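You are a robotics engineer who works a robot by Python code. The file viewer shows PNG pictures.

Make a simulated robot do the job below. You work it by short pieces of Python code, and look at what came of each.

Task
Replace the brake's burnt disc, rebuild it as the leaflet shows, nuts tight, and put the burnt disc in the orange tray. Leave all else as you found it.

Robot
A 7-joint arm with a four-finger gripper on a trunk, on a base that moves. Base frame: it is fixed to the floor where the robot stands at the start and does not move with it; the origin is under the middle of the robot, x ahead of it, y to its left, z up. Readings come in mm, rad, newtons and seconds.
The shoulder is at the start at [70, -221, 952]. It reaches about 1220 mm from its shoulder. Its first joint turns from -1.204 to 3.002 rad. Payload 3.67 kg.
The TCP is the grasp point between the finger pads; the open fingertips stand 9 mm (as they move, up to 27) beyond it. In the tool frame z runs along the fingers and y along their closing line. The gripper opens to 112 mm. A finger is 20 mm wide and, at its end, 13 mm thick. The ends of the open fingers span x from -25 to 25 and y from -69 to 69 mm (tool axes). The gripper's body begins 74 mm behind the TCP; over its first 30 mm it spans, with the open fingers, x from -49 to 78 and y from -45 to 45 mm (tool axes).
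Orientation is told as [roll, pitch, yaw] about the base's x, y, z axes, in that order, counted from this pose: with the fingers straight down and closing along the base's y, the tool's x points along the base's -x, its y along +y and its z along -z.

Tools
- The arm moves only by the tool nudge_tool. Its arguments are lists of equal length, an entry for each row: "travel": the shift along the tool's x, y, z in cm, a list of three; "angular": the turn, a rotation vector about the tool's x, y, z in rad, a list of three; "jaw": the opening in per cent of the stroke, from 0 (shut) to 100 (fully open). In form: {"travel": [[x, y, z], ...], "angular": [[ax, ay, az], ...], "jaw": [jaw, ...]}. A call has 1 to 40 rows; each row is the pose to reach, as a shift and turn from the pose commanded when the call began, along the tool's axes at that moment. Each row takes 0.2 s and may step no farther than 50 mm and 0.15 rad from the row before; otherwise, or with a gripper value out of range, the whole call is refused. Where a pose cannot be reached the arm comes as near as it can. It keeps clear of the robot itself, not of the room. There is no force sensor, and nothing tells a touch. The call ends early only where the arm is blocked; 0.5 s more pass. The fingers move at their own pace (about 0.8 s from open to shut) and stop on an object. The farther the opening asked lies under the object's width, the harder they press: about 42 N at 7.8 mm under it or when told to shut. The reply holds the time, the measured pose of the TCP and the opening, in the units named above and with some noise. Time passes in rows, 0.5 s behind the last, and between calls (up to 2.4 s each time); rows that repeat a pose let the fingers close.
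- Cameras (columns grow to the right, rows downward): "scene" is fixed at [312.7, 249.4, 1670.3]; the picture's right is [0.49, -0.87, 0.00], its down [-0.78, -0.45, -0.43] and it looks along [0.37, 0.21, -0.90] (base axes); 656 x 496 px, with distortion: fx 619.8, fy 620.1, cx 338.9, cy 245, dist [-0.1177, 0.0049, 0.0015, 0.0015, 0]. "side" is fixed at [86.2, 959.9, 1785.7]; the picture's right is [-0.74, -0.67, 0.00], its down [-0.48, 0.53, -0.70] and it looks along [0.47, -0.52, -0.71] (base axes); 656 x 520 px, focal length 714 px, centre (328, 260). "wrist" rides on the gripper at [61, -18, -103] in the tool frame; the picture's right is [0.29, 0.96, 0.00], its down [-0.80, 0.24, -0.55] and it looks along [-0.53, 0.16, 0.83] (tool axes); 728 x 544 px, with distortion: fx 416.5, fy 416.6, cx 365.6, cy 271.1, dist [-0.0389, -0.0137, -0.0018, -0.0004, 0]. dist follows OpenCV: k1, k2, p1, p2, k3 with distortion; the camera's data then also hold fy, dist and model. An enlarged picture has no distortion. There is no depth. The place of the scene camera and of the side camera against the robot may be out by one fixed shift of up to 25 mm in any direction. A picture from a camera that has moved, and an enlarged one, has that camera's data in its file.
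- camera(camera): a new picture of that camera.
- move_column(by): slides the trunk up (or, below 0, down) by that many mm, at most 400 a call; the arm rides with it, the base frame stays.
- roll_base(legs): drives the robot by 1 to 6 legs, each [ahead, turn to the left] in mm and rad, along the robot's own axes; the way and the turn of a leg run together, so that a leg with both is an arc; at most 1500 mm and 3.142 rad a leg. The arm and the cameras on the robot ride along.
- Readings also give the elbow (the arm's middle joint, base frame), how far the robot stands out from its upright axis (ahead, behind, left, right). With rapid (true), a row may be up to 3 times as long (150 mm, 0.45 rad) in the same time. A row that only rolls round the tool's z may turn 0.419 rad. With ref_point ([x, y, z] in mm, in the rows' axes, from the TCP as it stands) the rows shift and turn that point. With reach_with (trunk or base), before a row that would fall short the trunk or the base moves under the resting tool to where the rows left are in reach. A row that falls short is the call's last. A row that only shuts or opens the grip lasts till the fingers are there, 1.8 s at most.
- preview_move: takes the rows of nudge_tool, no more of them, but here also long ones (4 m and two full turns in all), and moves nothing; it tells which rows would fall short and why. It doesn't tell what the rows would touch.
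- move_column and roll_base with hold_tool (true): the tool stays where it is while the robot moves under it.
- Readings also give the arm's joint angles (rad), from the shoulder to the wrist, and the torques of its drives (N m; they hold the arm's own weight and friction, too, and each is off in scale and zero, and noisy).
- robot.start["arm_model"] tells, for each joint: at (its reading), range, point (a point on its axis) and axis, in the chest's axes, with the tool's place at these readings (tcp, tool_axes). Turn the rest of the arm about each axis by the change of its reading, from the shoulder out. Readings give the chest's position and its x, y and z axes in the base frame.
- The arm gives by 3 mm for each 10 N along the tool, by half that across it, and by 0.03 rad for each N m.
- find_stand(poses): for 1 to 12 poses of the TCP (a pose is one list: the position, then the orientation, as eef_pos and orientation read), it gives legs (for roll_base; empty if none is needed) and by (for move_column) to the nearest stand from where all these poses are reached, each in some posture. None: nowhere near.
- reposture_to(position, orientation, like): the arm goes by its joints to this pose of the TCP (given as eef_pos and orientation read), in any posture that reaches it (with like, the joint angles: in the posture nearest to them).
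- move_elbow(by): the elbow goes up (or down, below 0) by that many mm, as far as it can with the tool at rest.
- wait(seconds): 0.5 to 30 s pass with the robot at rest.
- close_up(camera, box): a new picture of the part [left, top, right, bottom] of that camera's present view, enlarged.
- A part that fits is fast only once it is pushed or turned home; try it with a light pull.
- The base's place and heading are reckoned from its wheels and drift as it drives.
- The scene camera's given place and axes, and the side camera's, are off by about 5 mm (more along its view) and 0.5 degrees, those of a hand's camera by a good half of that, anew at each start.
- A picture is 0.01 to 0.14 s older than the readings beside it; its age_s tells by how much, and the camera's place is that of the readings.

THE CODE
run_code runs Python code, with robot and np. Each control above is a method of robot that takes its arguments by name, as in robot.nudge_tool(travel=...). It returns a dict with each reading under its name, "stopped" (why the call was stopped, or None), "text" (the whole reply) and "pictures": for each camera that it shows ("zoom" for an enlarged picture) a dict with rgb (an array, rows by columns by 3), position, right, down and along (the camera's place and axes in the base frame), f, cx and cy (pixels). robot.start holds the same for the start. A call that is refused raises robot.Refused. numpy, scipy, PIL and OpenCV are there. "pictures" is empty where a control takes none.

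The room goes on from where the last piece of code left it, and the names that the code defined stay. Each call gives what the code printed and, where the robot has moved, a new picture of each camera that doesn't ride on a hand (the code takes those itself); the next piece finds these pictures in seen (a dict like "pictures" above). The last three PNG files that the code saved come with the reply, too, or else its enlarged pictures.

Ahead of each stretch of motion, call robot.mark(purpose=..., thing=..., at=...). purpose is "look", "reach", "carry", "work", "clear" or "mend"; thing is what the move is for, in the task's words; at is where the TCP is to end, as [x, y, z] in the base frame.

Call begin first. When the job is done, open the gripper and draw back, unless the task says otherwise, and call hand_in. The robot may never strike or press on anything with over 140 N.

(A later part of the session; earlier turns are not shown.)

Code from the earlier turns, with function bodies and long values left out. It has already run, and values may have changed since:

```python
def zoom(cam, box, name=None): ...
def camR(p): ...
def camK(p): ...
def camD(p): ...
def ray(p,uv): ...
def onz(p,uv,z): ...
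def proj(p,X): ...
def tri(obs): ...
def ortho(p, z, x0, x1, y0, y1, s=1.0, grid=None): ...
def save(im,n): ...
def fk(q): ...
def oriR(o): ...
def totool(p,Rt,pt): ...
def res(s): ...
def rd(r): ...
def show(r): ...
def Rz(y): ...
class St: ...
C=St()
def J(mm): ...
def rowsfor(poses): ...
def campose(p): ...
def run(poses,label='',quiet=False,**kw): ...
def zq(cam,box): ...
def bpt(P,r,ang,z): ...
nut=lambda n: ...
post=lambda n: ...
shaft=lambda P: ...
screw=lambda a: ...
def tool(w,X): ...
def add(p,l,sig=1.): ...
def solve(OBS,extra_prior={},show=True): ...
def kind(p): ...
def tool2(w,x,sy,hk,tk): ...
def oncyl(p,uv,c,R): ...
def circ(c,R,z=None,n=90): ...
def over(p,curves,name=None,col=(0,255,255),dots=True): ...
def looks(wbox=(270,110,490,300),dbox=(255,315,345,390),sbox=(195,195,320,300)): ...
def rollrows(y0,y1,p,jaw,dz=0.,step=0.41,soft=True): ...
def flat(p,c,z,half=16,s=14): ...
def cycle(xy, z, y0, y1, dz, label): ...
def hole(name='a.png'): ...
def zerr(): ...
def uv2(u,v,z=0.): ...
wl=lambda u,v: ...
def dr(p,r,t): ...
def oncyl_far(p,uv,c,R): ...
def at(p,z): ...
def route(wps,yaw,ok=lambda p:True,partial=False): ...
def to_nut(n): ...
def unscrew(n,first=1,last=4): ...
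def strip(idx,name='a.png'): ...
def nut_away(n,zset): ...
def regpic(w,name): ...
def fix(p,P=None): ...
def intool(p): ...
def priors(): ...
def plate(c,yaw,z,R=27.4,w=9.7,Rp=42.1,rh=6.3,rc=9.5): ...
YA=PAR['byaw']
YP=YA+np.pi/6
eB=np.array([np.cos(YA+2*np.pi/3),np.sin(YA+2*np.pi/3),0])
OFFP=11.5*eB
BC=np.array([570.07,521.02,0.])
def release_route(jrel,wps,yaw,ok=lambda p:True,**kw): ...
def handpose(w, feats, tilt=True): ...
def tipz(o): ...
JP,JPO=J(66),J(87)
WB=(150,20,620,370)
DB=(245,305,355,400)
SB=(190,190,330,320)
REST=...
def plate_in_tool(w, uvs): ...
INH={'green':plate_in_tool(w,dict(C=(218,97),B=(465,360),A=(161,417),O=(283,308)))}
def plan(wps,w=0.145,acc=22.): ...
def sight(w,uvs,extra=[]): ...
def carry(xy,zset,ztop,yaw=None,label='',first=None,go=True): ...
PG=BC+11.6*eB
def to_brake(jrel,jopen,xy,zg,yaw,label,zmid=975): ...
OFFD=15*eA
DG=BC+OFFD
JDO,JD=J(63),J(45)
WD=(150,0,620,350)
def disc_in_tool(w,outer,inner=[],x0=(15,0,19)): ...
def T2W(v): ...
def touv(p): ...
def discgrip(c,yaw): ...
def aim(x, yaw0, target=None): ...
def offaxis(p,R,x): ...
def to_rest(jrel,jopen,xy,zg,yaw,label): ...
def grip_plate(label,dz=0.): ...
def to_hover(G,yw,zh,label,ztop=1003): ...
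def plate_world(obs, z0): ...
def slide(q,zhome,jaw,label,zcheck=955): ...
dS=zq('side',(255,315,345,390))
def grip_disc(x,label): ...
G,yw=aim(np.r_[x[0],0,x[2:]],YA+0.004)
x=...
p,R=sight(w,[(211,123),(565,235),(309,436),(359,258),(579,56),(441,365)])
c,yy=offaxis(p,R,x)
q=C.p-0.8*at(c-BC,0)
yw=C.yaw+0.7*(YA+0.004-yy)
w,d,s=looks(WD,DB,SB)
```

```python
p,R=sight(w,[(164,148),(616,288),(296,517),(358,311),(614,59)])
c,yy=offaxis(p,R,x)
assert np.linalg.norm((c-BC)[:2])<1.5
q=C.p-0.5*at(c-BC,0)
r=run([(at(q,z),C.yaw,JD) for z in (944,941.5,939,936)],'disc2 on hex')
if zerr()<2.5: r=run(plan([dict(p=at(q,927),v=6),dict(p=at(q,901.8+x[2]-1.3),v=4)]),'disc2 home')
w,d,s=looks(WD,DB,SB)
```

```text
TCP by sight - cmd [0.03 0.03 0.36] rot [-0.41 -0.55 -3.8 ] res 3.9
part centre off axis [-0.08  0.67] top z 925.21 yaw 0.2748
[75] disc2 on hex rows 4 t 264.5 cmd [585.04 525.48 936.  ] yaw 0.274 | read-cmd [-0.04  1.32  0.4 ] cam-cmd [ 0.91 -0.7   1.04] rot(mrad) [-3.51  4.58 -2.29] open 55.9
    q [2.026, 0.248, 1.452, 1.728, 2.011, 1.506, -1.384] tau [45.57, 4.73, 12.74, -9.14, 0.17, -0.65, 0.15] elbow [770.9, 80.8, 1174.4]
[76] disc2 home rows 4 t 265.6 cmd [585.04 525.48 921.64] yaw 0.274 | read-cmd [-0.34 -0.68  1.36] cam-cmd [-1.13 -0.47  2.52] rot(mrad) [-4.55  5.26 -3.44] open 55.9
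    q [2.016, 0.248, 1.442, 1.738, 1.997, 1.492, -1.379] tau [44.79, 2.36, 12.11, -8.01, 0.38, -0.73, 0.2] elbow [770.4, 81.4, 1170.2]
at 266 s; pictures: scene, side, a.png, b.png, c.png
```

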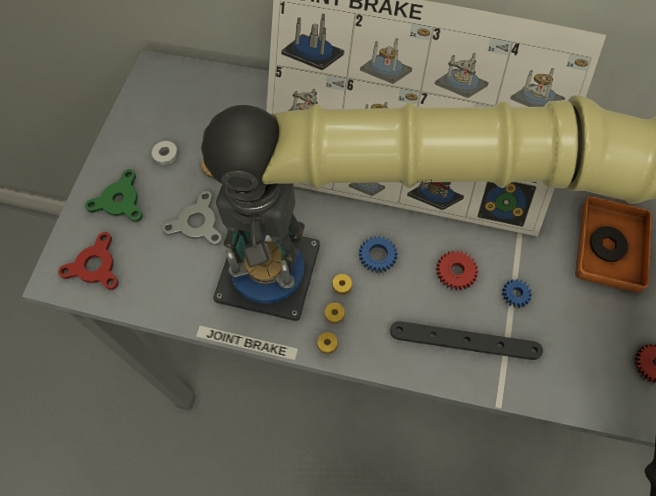

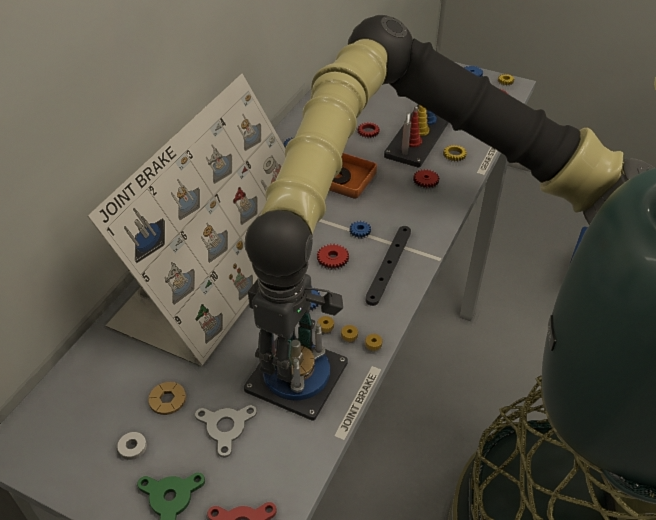

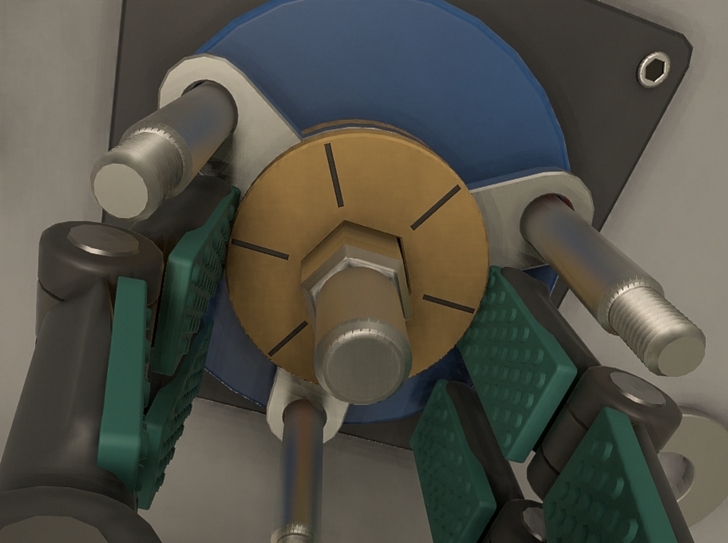

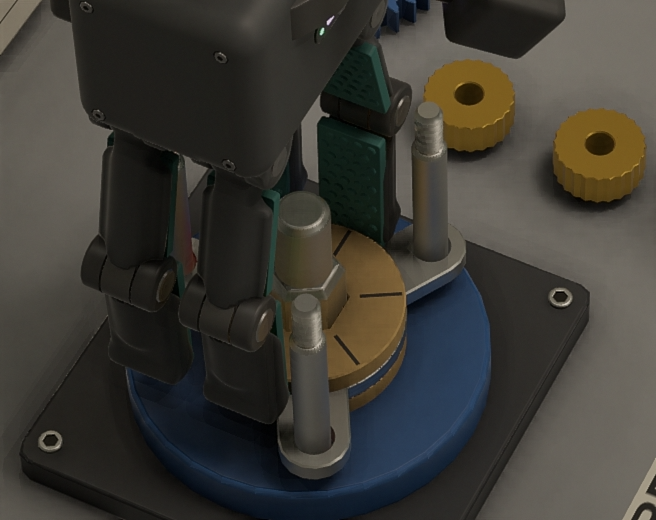

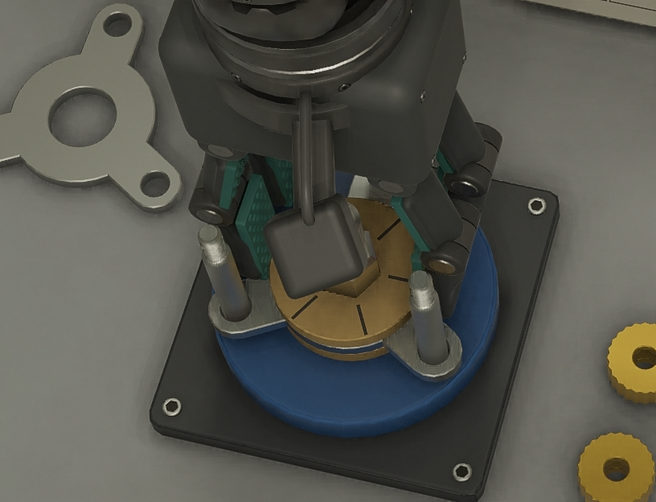

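```python
robot.mark(purpose='reach',thing='upper steel plate',at=list(at(REST['steel2']+OFFP,882)))
r=to_rest(JDO,JPO,REST['steel2']+OFFP+[-0.5,-0.6,0],881.3,YP,'around steel2 (rest)')
w=zq('wrist',WB); save(w['rgb'],'a.png')
dS=zq('side',(255,315,345,390)); save(dS['rgb'],'b.png')
```

```text
[77] around steel2 (rest) rows 16 t 269.5 cmd [580.76 664.62 881.3 ] yaw 0.794 | read-cmd [0.14 0.68 0.  ] cam-cmd [-2.31  0.07  0.35] rot(mrad) [ 0.29 -1.03 -2.04] open 86.6
    q [1.888, 0.003, 1.464, 1.384, 1.901, 1.529, -1.986] tau [49.89, 9.58, 11.41, -6.84, 0.16, -0.2, -0.04] elbow [721.4, 202.9, 1111.1]
at 269 s; pictures: scene, side, a.png, b.png
```

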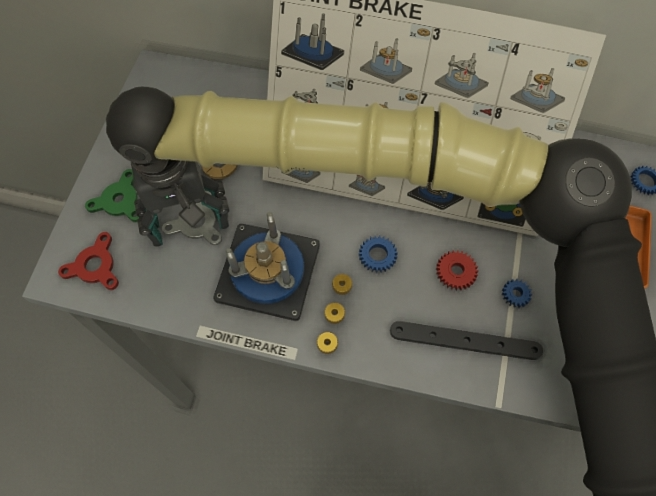

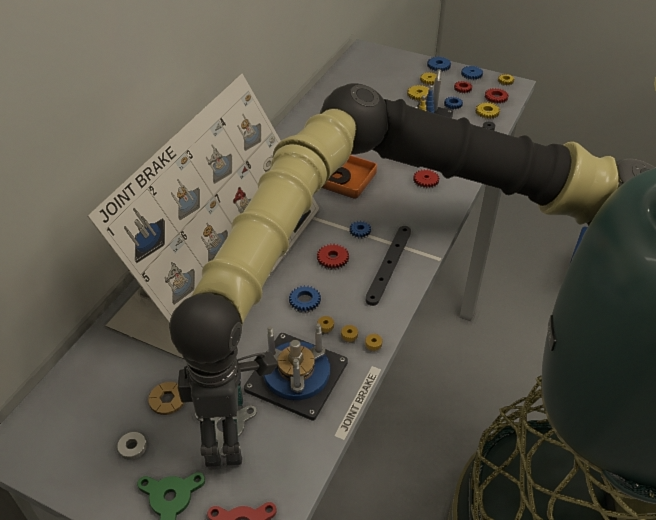

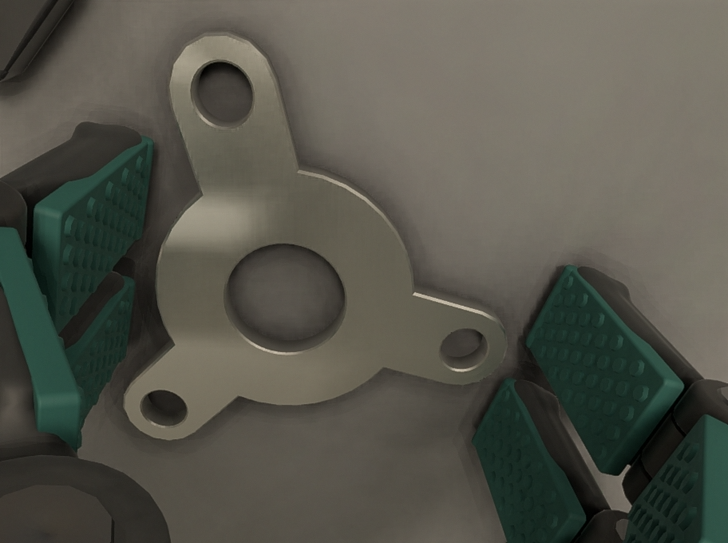

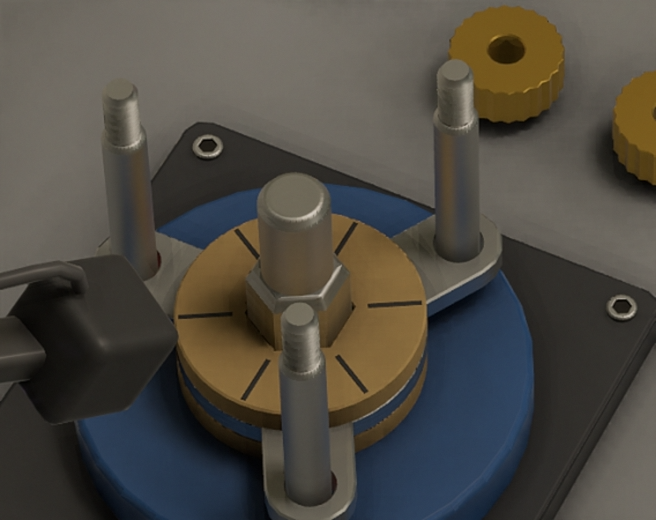

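```python
x=plate_in_tool(w,dict(C=(222,93),B=(464,350),A=(164,408),O=(285,298)))
grip_plate('grip steel2 (rest)',-0.3)
robot.mark(purpose='carry',thing='upper steel plate',at=list(at(PG,925)))
r=to_hover(PG+[0.1,-0.2,0],YP+x[5]/1000-0.002,984,'steel2 over studs')
w,d,s=looks(WB,DB,SB)
```

```text
plate in tool [  0.42 -11.73  18.04  -8.84   0.91   0.58] res 1.7
[78] grip steel2 (rest) rows 2 t 270.4 cmd [580.76 664.62 881.  ] yaw 0.794 | read-cmd [0.54 0.58 0.4 ] cam-cmd [-1.98 -0.03  0.67] rot(mrad) [-0.75 -0.53 -1.81] open 77.8
    q [1.888, 0.002, 1.464, 1.382, 1.901, 1.529, -1.988] tau [50.06, 6.98, 12.91, -5.92, 0.25, -0.13, 0.0] elbow [721.4, 202.9, 1111.1]
[79] steel2 over studs rows 11 t 273.1 cmd [561.9  528.95 984.  ] yaw 0.793 | read-cmd [0.8  1.35 0.  ] cam-cmd [ 0.07  0.37 -1.03] rot(mrad) [ 1.05 -0.32  1.29] open 77.8
    q [2.014, 0.225, 1.562, 1.7, 2.009, 1.602, -1.864] tau [44.87, 6.57, 12.57, -9.13, 0.07, -0.26, 0.24] elbow [763.6, 91.2, 1174.0]
at 273 s; pictures: scene, side, a.png, b.png, c.png
```

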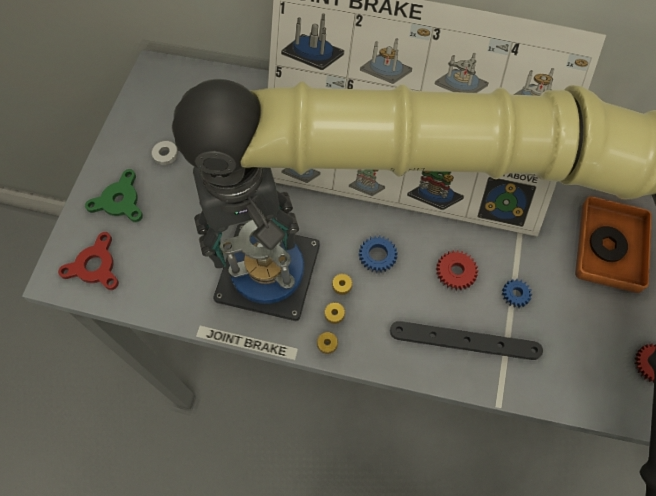

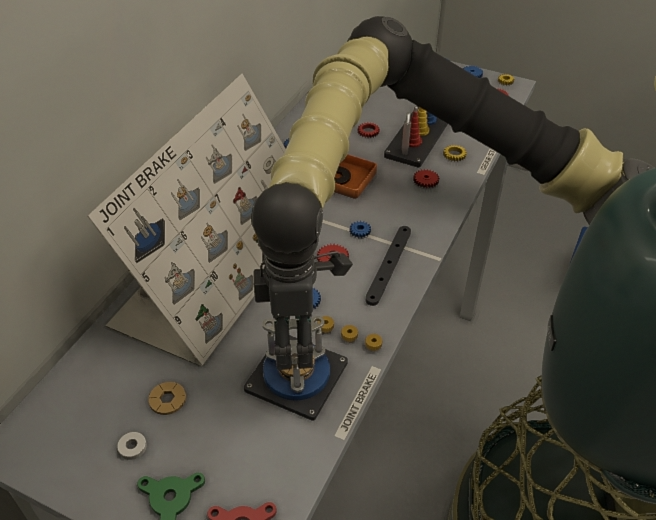

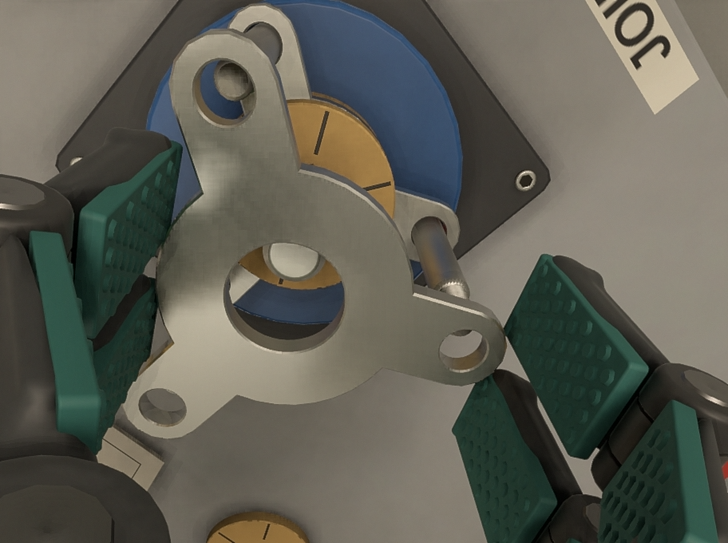

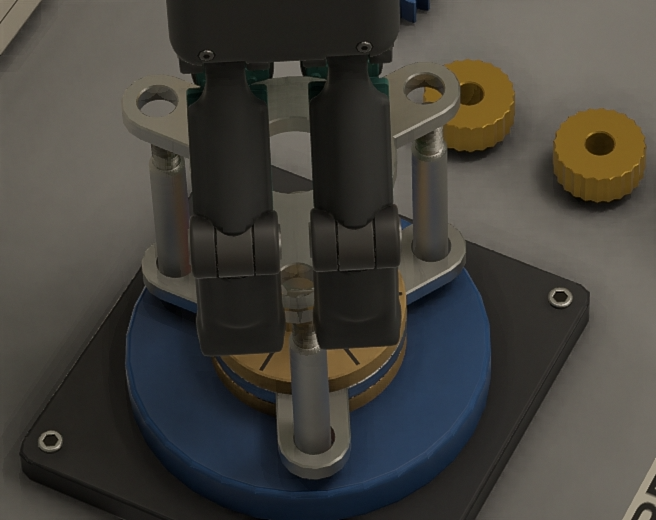

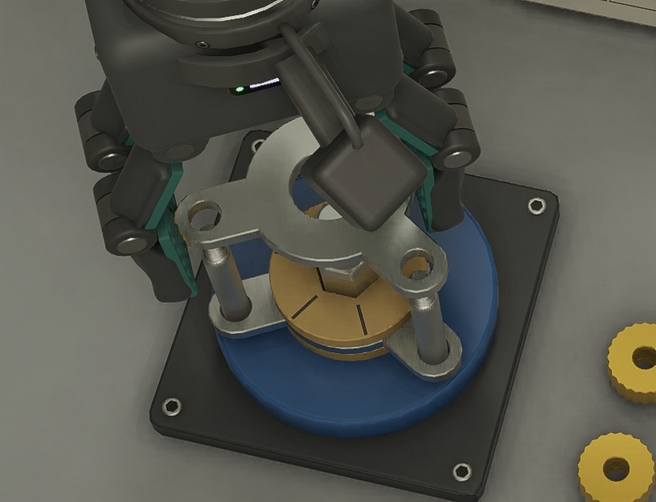

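```python
x=INH['steel2']=plate_in_tool(w,dict(C=(224,92),B=(464,350),A=(163,407),O=(284,297)))
X=plate_world([(d,'A',(157,100)),(d,'C',(424,88)),(s,'B',(205,215)),(s,'C',(416,266))],966)
def onto_threads(X,label,zs=(982,979,975.5,972)):
    assert np.linalg.norm(X[:2]-BC[:2])<2.5 and abs(X[3]-YA)<0.03
    dy=-(X[3]-YA)*0.8; q=C.p-0.85*at(X[:2]-BC[:2],0)+dy*11.7*np.array([-eB[1],eB[0],0])
    return run([(at(q,z),C.yaw+dy,JP) for z in zs],label)
r=onto_threads(X,'steel2 on threads')
w,d,s=looks(WB,DB,SB)
```

```text
plate in tool [  0.54 -11.76  18.15  -8.    -1.14   7.2 ] res 2.0
plate off axis [1.6  0.53] top z 965.47 yaw err mrad -17.9 res 0.9
[80] steel2 on threads rows 4 t 274.2 cmd [560.42 528.38 972.  ] yaw 0.807 | read-cmd [-0.12  0.12 -0.5 ] cam-cmd [-0.68 -0.74  0.49] rot(mrad) [ 0.96 -1.29 -5.53] open 77.8
    q [2.004, 0.227, 1.557, 1.716, 1.998, 1.59, -1.862] tau [45.35, 5.98, 12.74, -8.08, 0.07, -0.13, 0.12] elbow [766.1, 93.0, 1167.7]
at 274 s; pictures: scene, side, a.png, b.png, c.png
```

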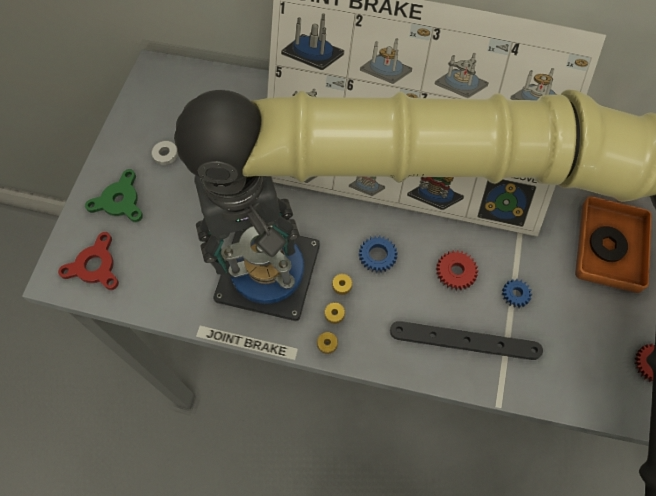

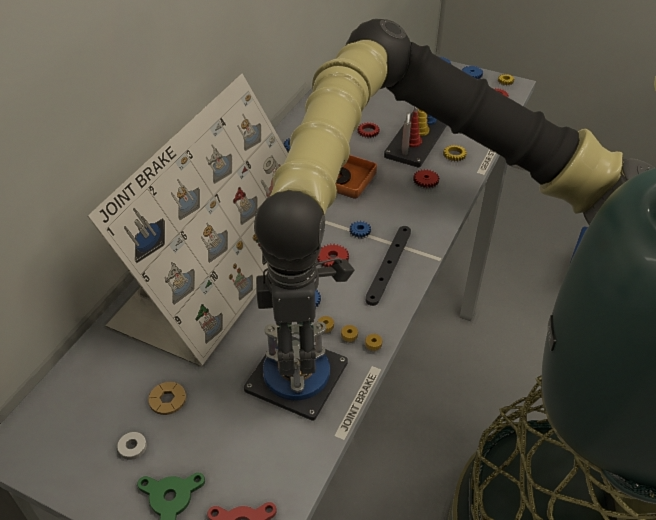

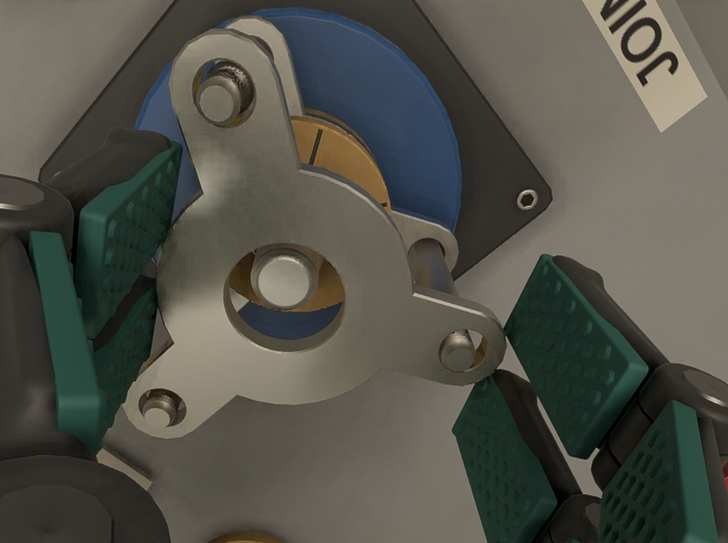

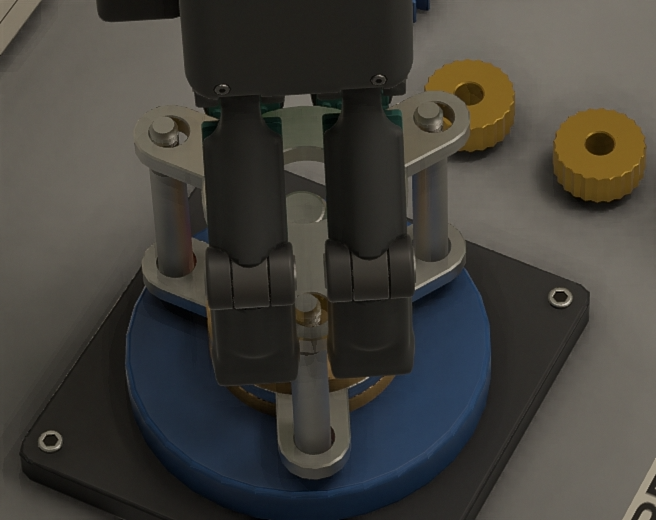

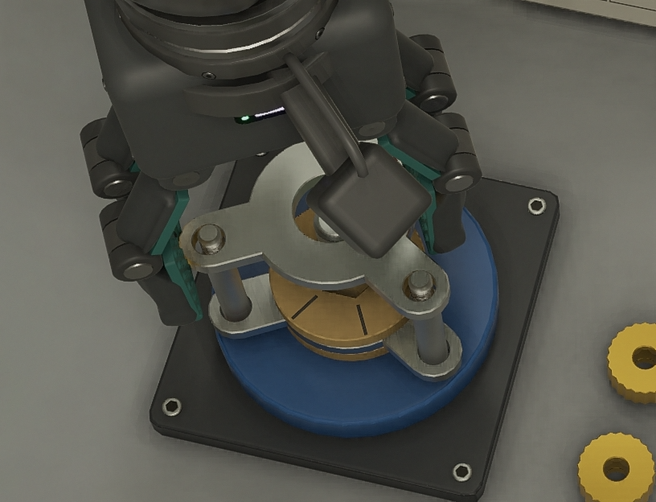

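```python
p,R=sight(w,[(216,101),(456,355),(157,415),(284,281),(527,199)]); c,yy=offaxis(p,R,x); print('yaw err',yy-YP)
assert np.linalg.norm((c-BC)[:2])<2
r=slide(C.p-0.8*at(c-BC,0),907.8+x[2]-1.3,JP,'steel2')
w,d,s=looks(WB,DB,SB)
```

```text
TCP by sight - cmd [-0.25  0.67  1.49] rot [-1.61 -4.45 -7.1 ] res 2.5
part centre off axis [-1.75 -0.58] top z 955.39 yaw 0.7926
yaw err -0.0013846595682751595
[81] steel2 shoulder rows 4 t 275.4 cmd [561.82 528.84 958.  ] yaw 0.807 | read-cmd [-0.92  0.86  0.6 ] cam-cmd [ 0.98 -0.3   0.05] rot(mrad) [ 3.74 -1.23 -5.04] open 77.8
    q [1.991, 0.229, 1.546, 1.728, 1.983, 1.574, -1.859] tau [46.41, 4.9, 12.43, -8.27, 0.41, -0.08, 0.08] elbow [768.0, 94.2, 1162.6]
[82] steel2 home rows 5 t 276.7 cmd [561.82 528.84 924.65] yaw 0.807 | read-cmd [0.18 0.56 1.65] cam-cmd [-0.32  1.59  0.98] rot(mrad) [ 1.64 -1.42 -4.67] open 77.8
    q [1.963, 0.229, 1.518, 1.752, 1.951, 1.541, -1.847] tau [44.72, 3.2, 11.15, -8.15, -0.19, -0.4, -0.01] elbow [775.8, 95.4, 1144.9]
at 277 s; pictures: scene, side, a.png, b.png, c.png
```

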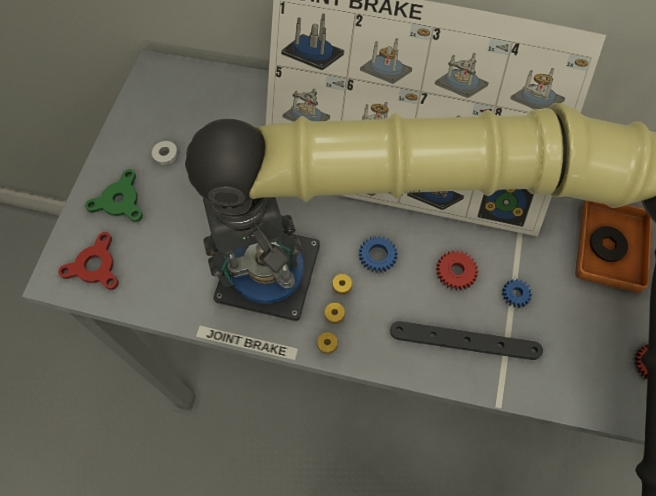

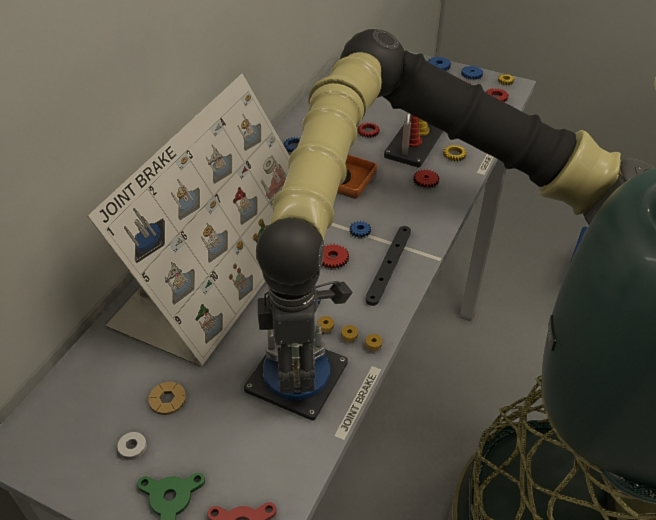

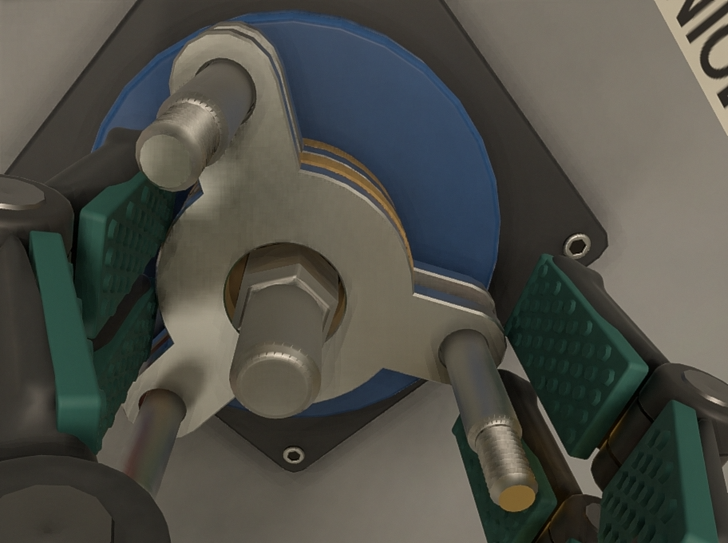

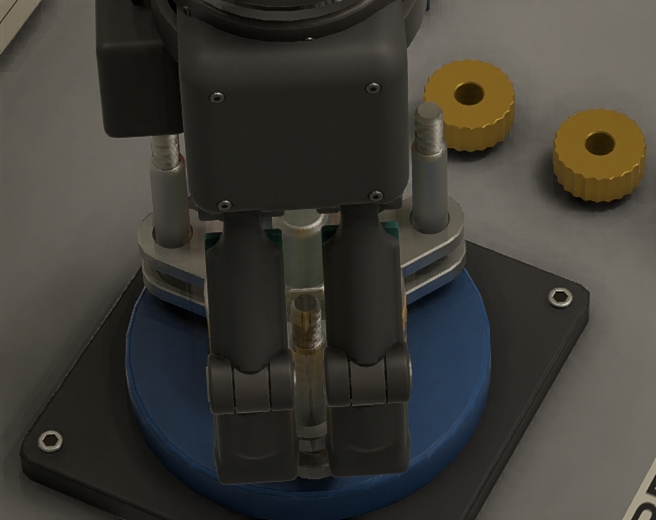

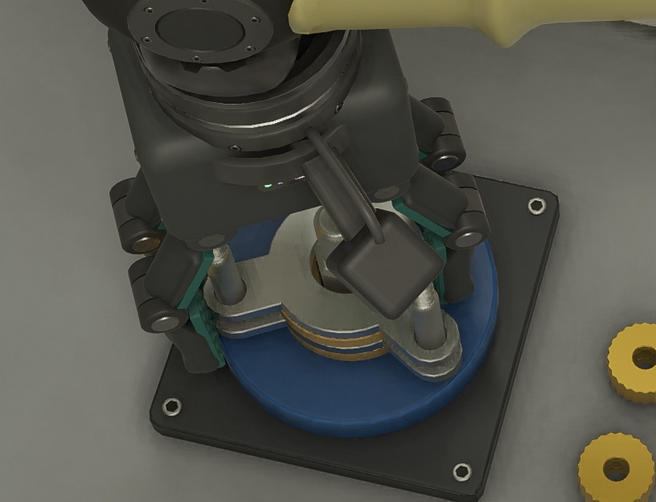

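```python
robot.mark(purpose='reach',thing='top disc',at=list(at(REST['disc3']+OFFD,886)))
r=to_rest(JPO,JDO,REST['disc3']+OFFD+[0.2,-0.2,0],885.6,YA,'around disc3 (rest)')
w=zq('wrist',WD); save(w['rgb'],'a.png')
dS=zq('side',(255,315,345,390)); save(dS['rgb'],'b.png')
```

```text
[83] around disc3 (rest) rows 17 t 280.7 cmd [703.64 687.52 885.6 ] yaw 0.270 | read-cmd [ 1.16 -0.02 -0.8 ] cam-cmd [ 0.76 -1.33 -0.17] rot(mrad) [-0.7   0.86 -3.34] open 63.0
    q [1.878, 0.003, 1.396, 1.131, 1.923, 1.552, -1.721] tau [55.16, 6.75, 11.4, -7.3, 0.29, -0.17, 0.03] elbow [726.0, 207.0, 1103.2]
at 281 s; pictures: scene, side, a.png, b.png
```

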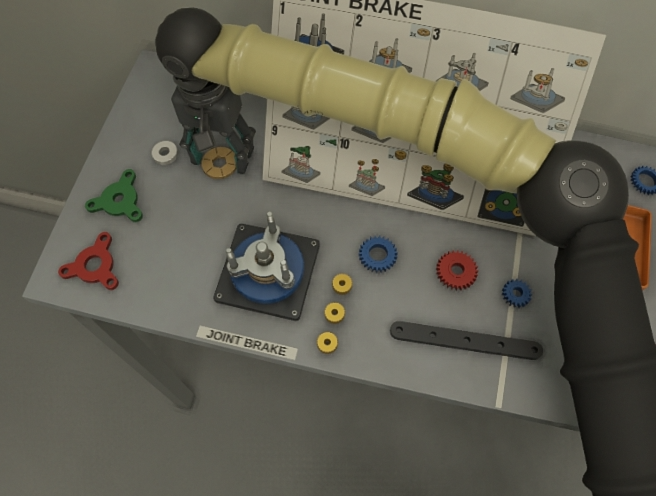

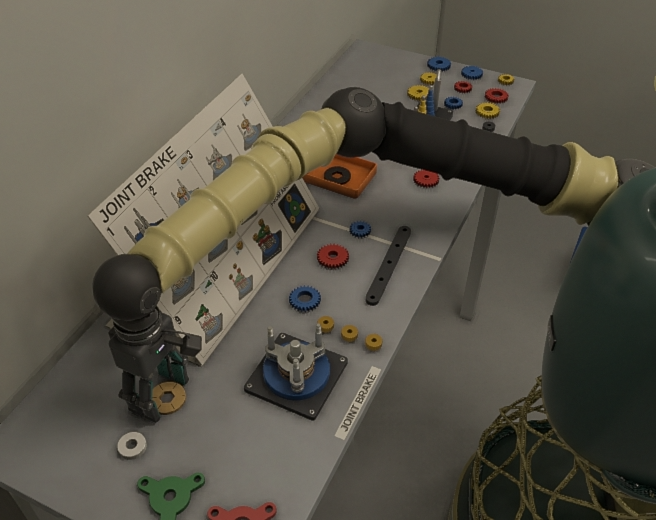

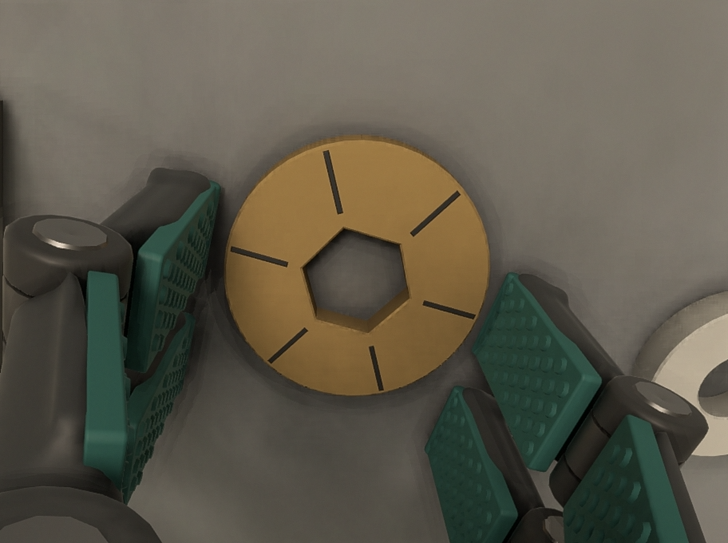

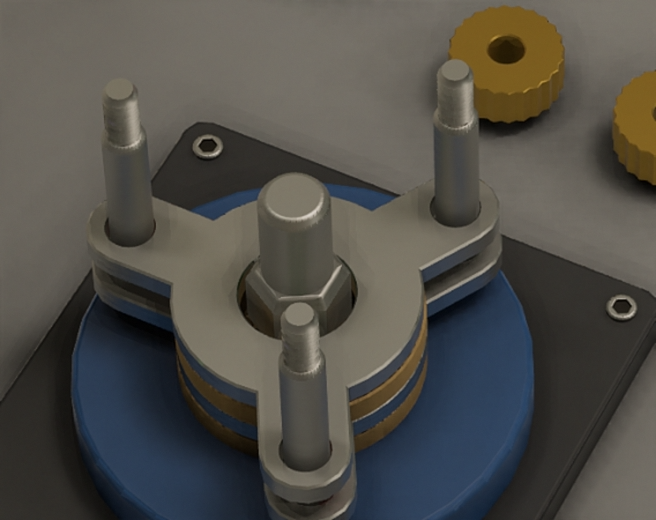

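```python
x=disc_in_tool(w,[(326,151),(458,193),(474,317),(381,390),(270,361),(231,249)],[(340,213),(412,234),(424,303),(372,346),(306,330),(287,264)])
grip_disc(x,'grip disc3 (rest)')
robot.mark(purpose='carry',thing='top disc',at=list(at(DG,935)))
G,yw=aim(np.r_[x[0],0,x[2:]],YA+0.004)
r=to_hover(G+[0.3,0,0],yw,976,'disc3 over hub',ztop=1005)
w,d,s=looks(WD,DB,SB)
```

```text
disc in tool [14.55  0.15 19.83 -2.85  1.93 -8.84 15.18] res 0.8
[84] grip disc3 (rest) rows 2 t 281.5 cmd [703.61 687.62 885.9 ] yaw 0.270 | read-cmd [ 1.89 -0.22  0.  ] cam-cmd [ 0.74 -1.21  0.86] rot(mrad) [-0.45  2.31 -3.47] open 56.1
    q [1.88, 0.003, 1.396, 1.131, 1.923, 1.552, -1.721] tau [52.61, 6.5, 10.96, -5.87, 0.32, -0.18, 0.14] elbow [726.0, 207.0, 1103.2]
[85] disc3 over hub rows 13 t 284.5 cmd [584.41 524.84 976.  ] yaw 0.266 | read-cmd [1.09 0.06 0.2 ] cam-cmd [0.46 0.11 1.32] rot(mrad) [-1.69  2.33  0.77] open 56.1
    q [2.061, 0.246, 1.482, 1.693, 2.049, 1.552, -1.398] tau [46.23, 6.65, 12.33, -9.97, 0.3, -0.13, -0.06] elbow [760.2, 79.4, 1191.4]
at 284 s; pictures: scene, side, a.png, b.png, c.png
```

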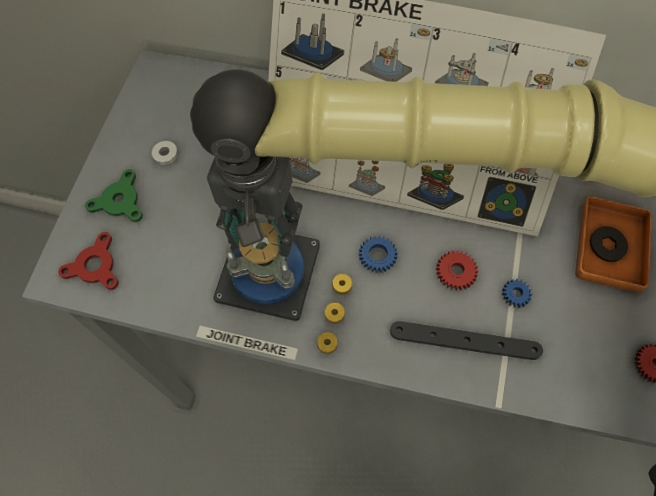

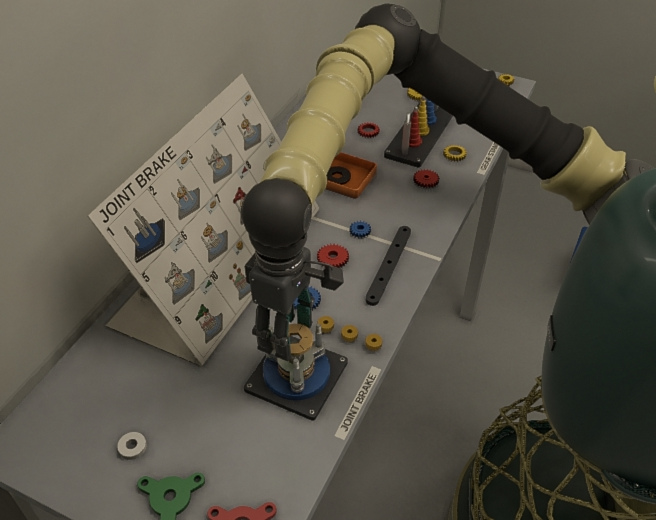

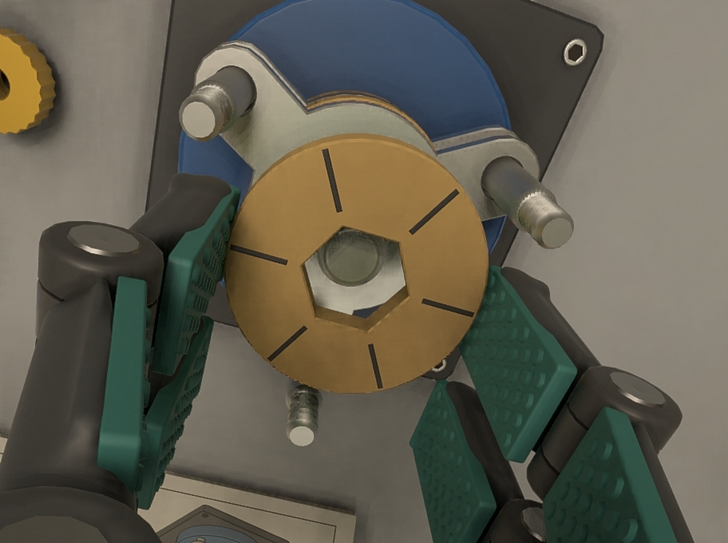

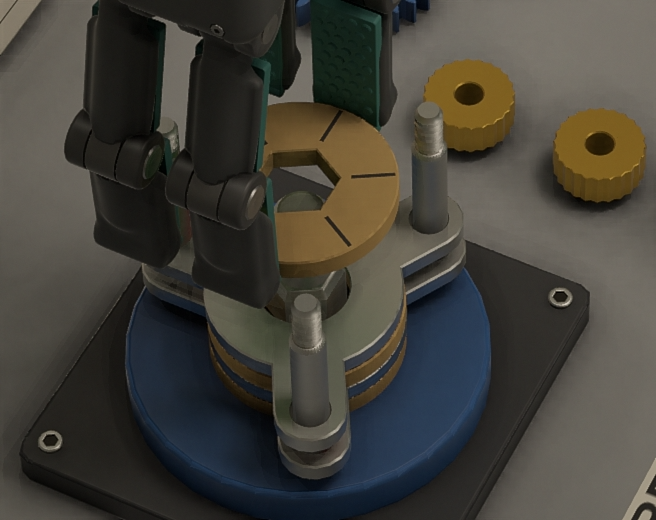

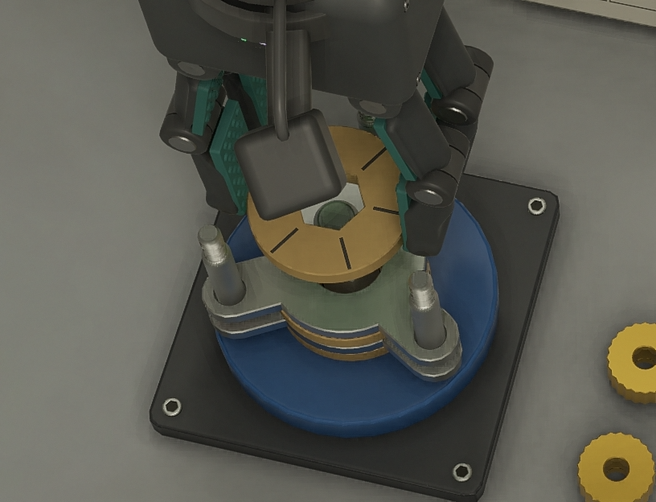

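```python
x=INH['disc3']=disc_in_tool(w,[(325,149),(457,191),(473,315),(380,388),(269,359),(231,247)],[(339,211),(411,232),(422,301),(372,344),(305,328),(286,262)])
p,R=sight(w,[(198,120),(557,233),(301,436),(351,257),(574,52)])
c,yy=offaxis(p,R,x)
assert np.linalg.norm((c-BC)[:2])<2.2
q=C.p-0.5*at(c-BC,0); yw=C.yaw+0.5*(YA+0.004-yy)
r=run(plan([dict(p=at(q,970),yaw=yw,v=8),dict(p=at(q,945.5),v=8)]),'disc3 above hex')
w,d,s=looks(WD,DB,SB)
```

```text
disc in tool [14.73 -0.09 20.37 -3.26  0.78 -8.53 15.18] res 1.7
TCP by sight - cmd [0.23 1.12 0.25] rot [-1.   -0.61  0.5 ] res 0.8
part centre off axis [0.4  0.96] top z 955.87 yaw 0.2746
[86] disc3 above hex rows 4 t 285.6 cmd [584.21 524.36 945.5 ] yaw 0.265 | read-cmd [-0.31  0.94  0.2 ] cam-cmd [ 0.38 -0.19 -0.26] rot(mrad) [-1.49  2.13  0.79] open 56.1
    q [2.037, 0.25, 1.459, 1.726, 2.019, 1.515, -1.381] tau [46.06, 4.73, 11.25, -8.48, 0.3, -0.15, -0.03] elbow [765.3, 79.6, 1178.2]
at 286 s; pictures: scene, side, a.png, b.png, c.png
```

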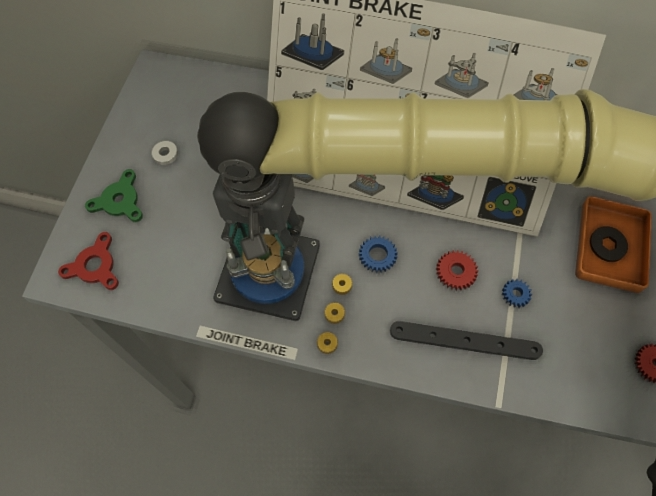

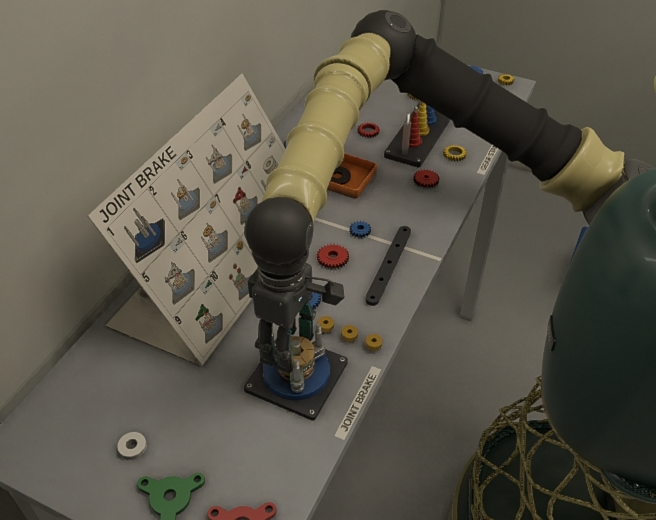

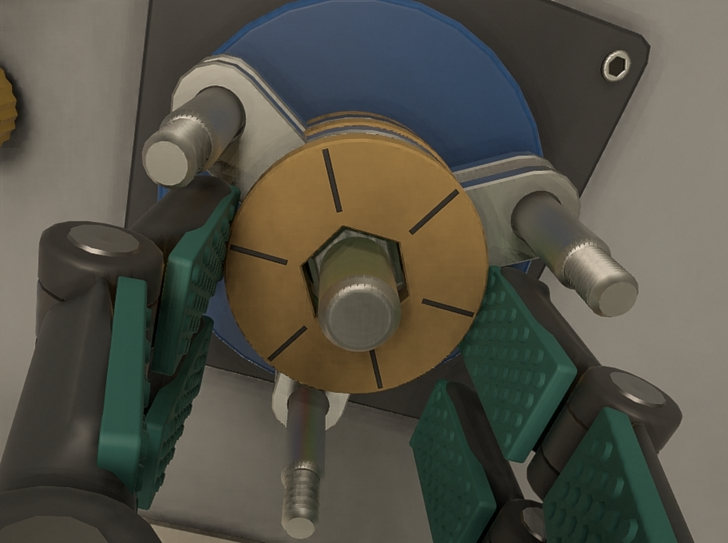

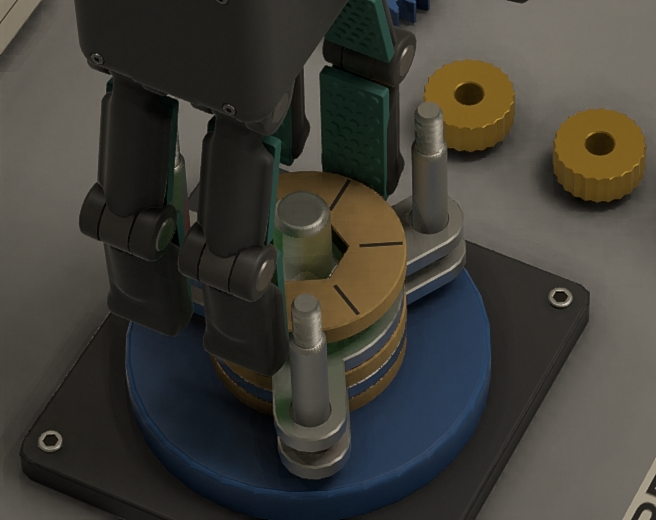

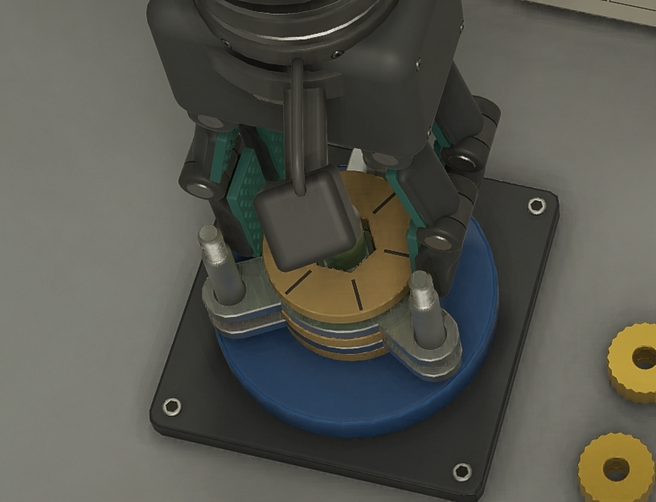

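```python
p,R=sight(w,[(165,163),(618,298),(300,528),(360,321),(617,65)])
c,yy=offaxis(p,R,x)
assert np.linalg.norm((c-BC)[:2])<1.5
q=C.p-0.5*at(c-BC,0)
r=run([(at(q,z),C.yaw,JD) for z in (943,940.5,938,935.5,914.8+x[2]-1.3)],'disc3 home')
w,d,s=looks(WD,DB,SB)
```

```text
TCP by sight - cmd [-0.3   0.21 -0.34] rot [-3.28 -1.37 -1.98] res 3.3
part centre off axis [-0.33 -0.44] top z 924.79 yaw 0.272
[87] disc3 home rows 5 t 286.7 cmd [584.38 524.58 933.87] yaw 0.265 | read-cmd [-0.18  0.22  2.23] cam-cmd [-0.47 -0.47  2.79] rot(mrad) [-1.13  1.97  0.99] open 56.1
    q [2.028, 0.251, 1.452, 1.733, 2.009, 1.503, -1.377] tau [43.57, 3.66, 10.21, -8.32, 0.13, -0.05, 0.04] elbow [767.0, 79.4, 1174.0]
at 287 s; pictures: scene, side, a.png, b.png, c.png
```

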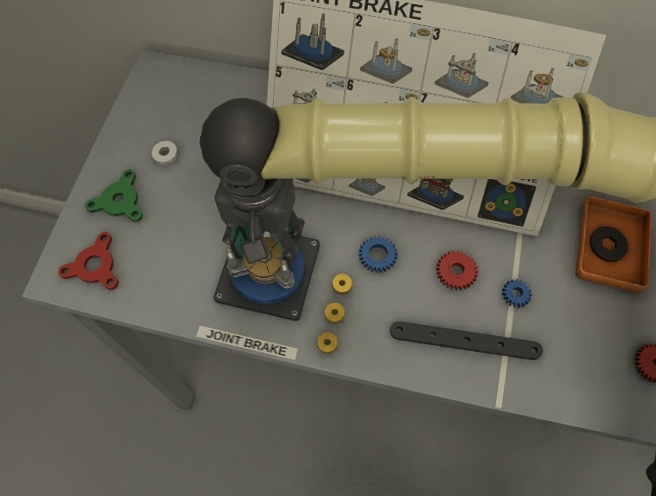

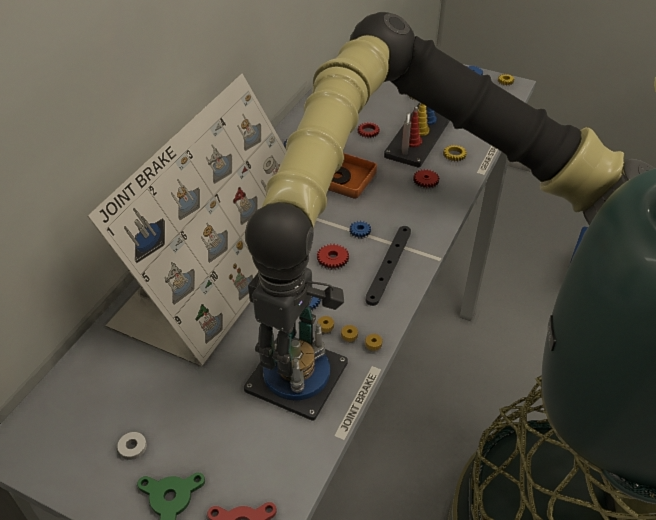

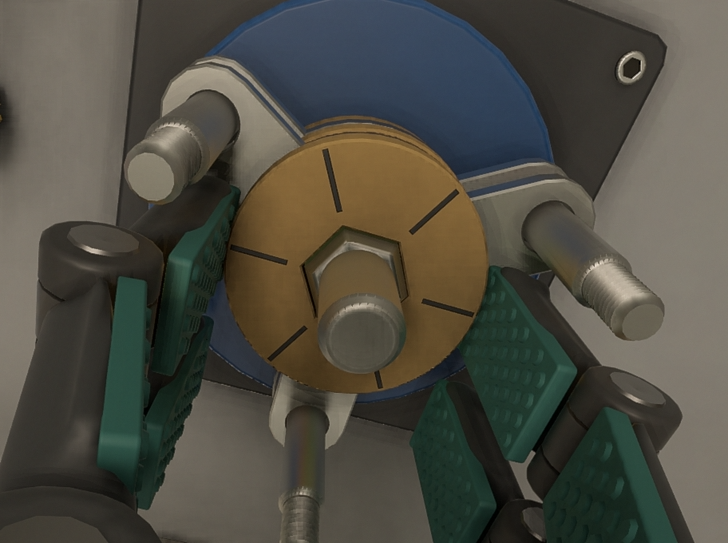

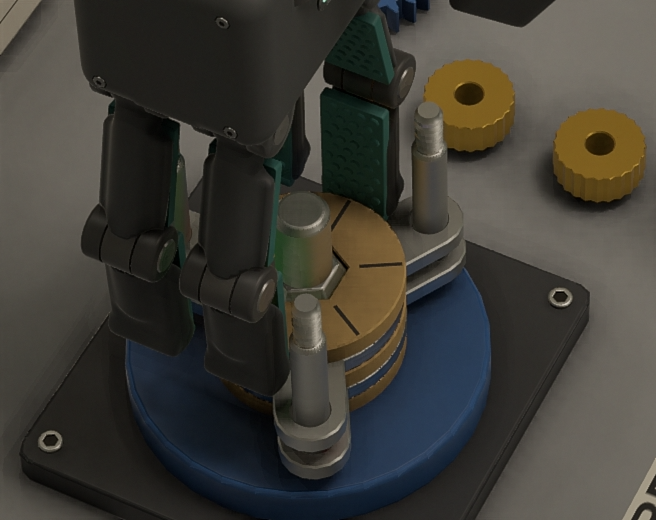

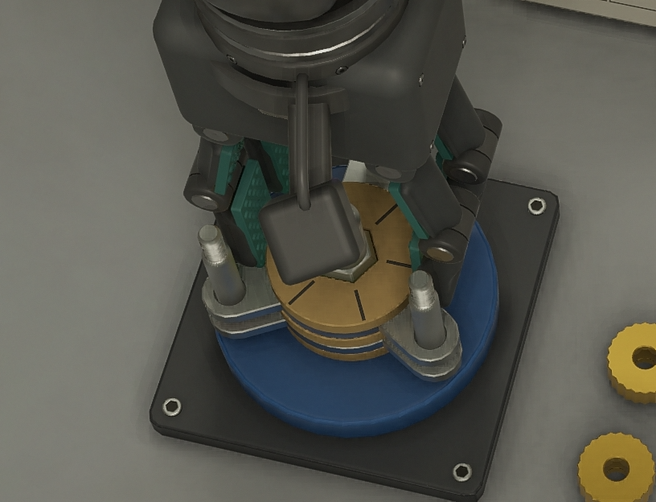

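```python
robot.mark(purpose='reach',thing='red plate',at=list(at(REST['red']+OFFP,882)))
r=to_rest(JDO,JPO,REST['red']+OFFP+[-0.6,0,0],882.2,YP,'around red (rest)')
w=zq('wrist',WB); save(w['rgb'],'a.png')
sS=zq('scene',(220,215,310,290)); save(sS['rgb'],'b.png')
```

```text
[88] around red (rest) rows 18 t 291.2 cmd [448.27 757.2  882.2 ] yaw 0.794 | read-cmd [-0.87  1.4   0.  ] cam-cmd [-1.49  0.81  0.49] rot(mrad) [-0.18  3.21  0.04] open 86.9
    q [1.897, -0.279, 1.485, 1.154, 1.93, 1.539, -1.934] tau [46.3, 13.34, 11.52, -6.83, 0.03, -0.2, 0.08] elbow [620.8, 309.5, 1106.5]
at 291 s; pictures: scene, side, a.png, b.png
```

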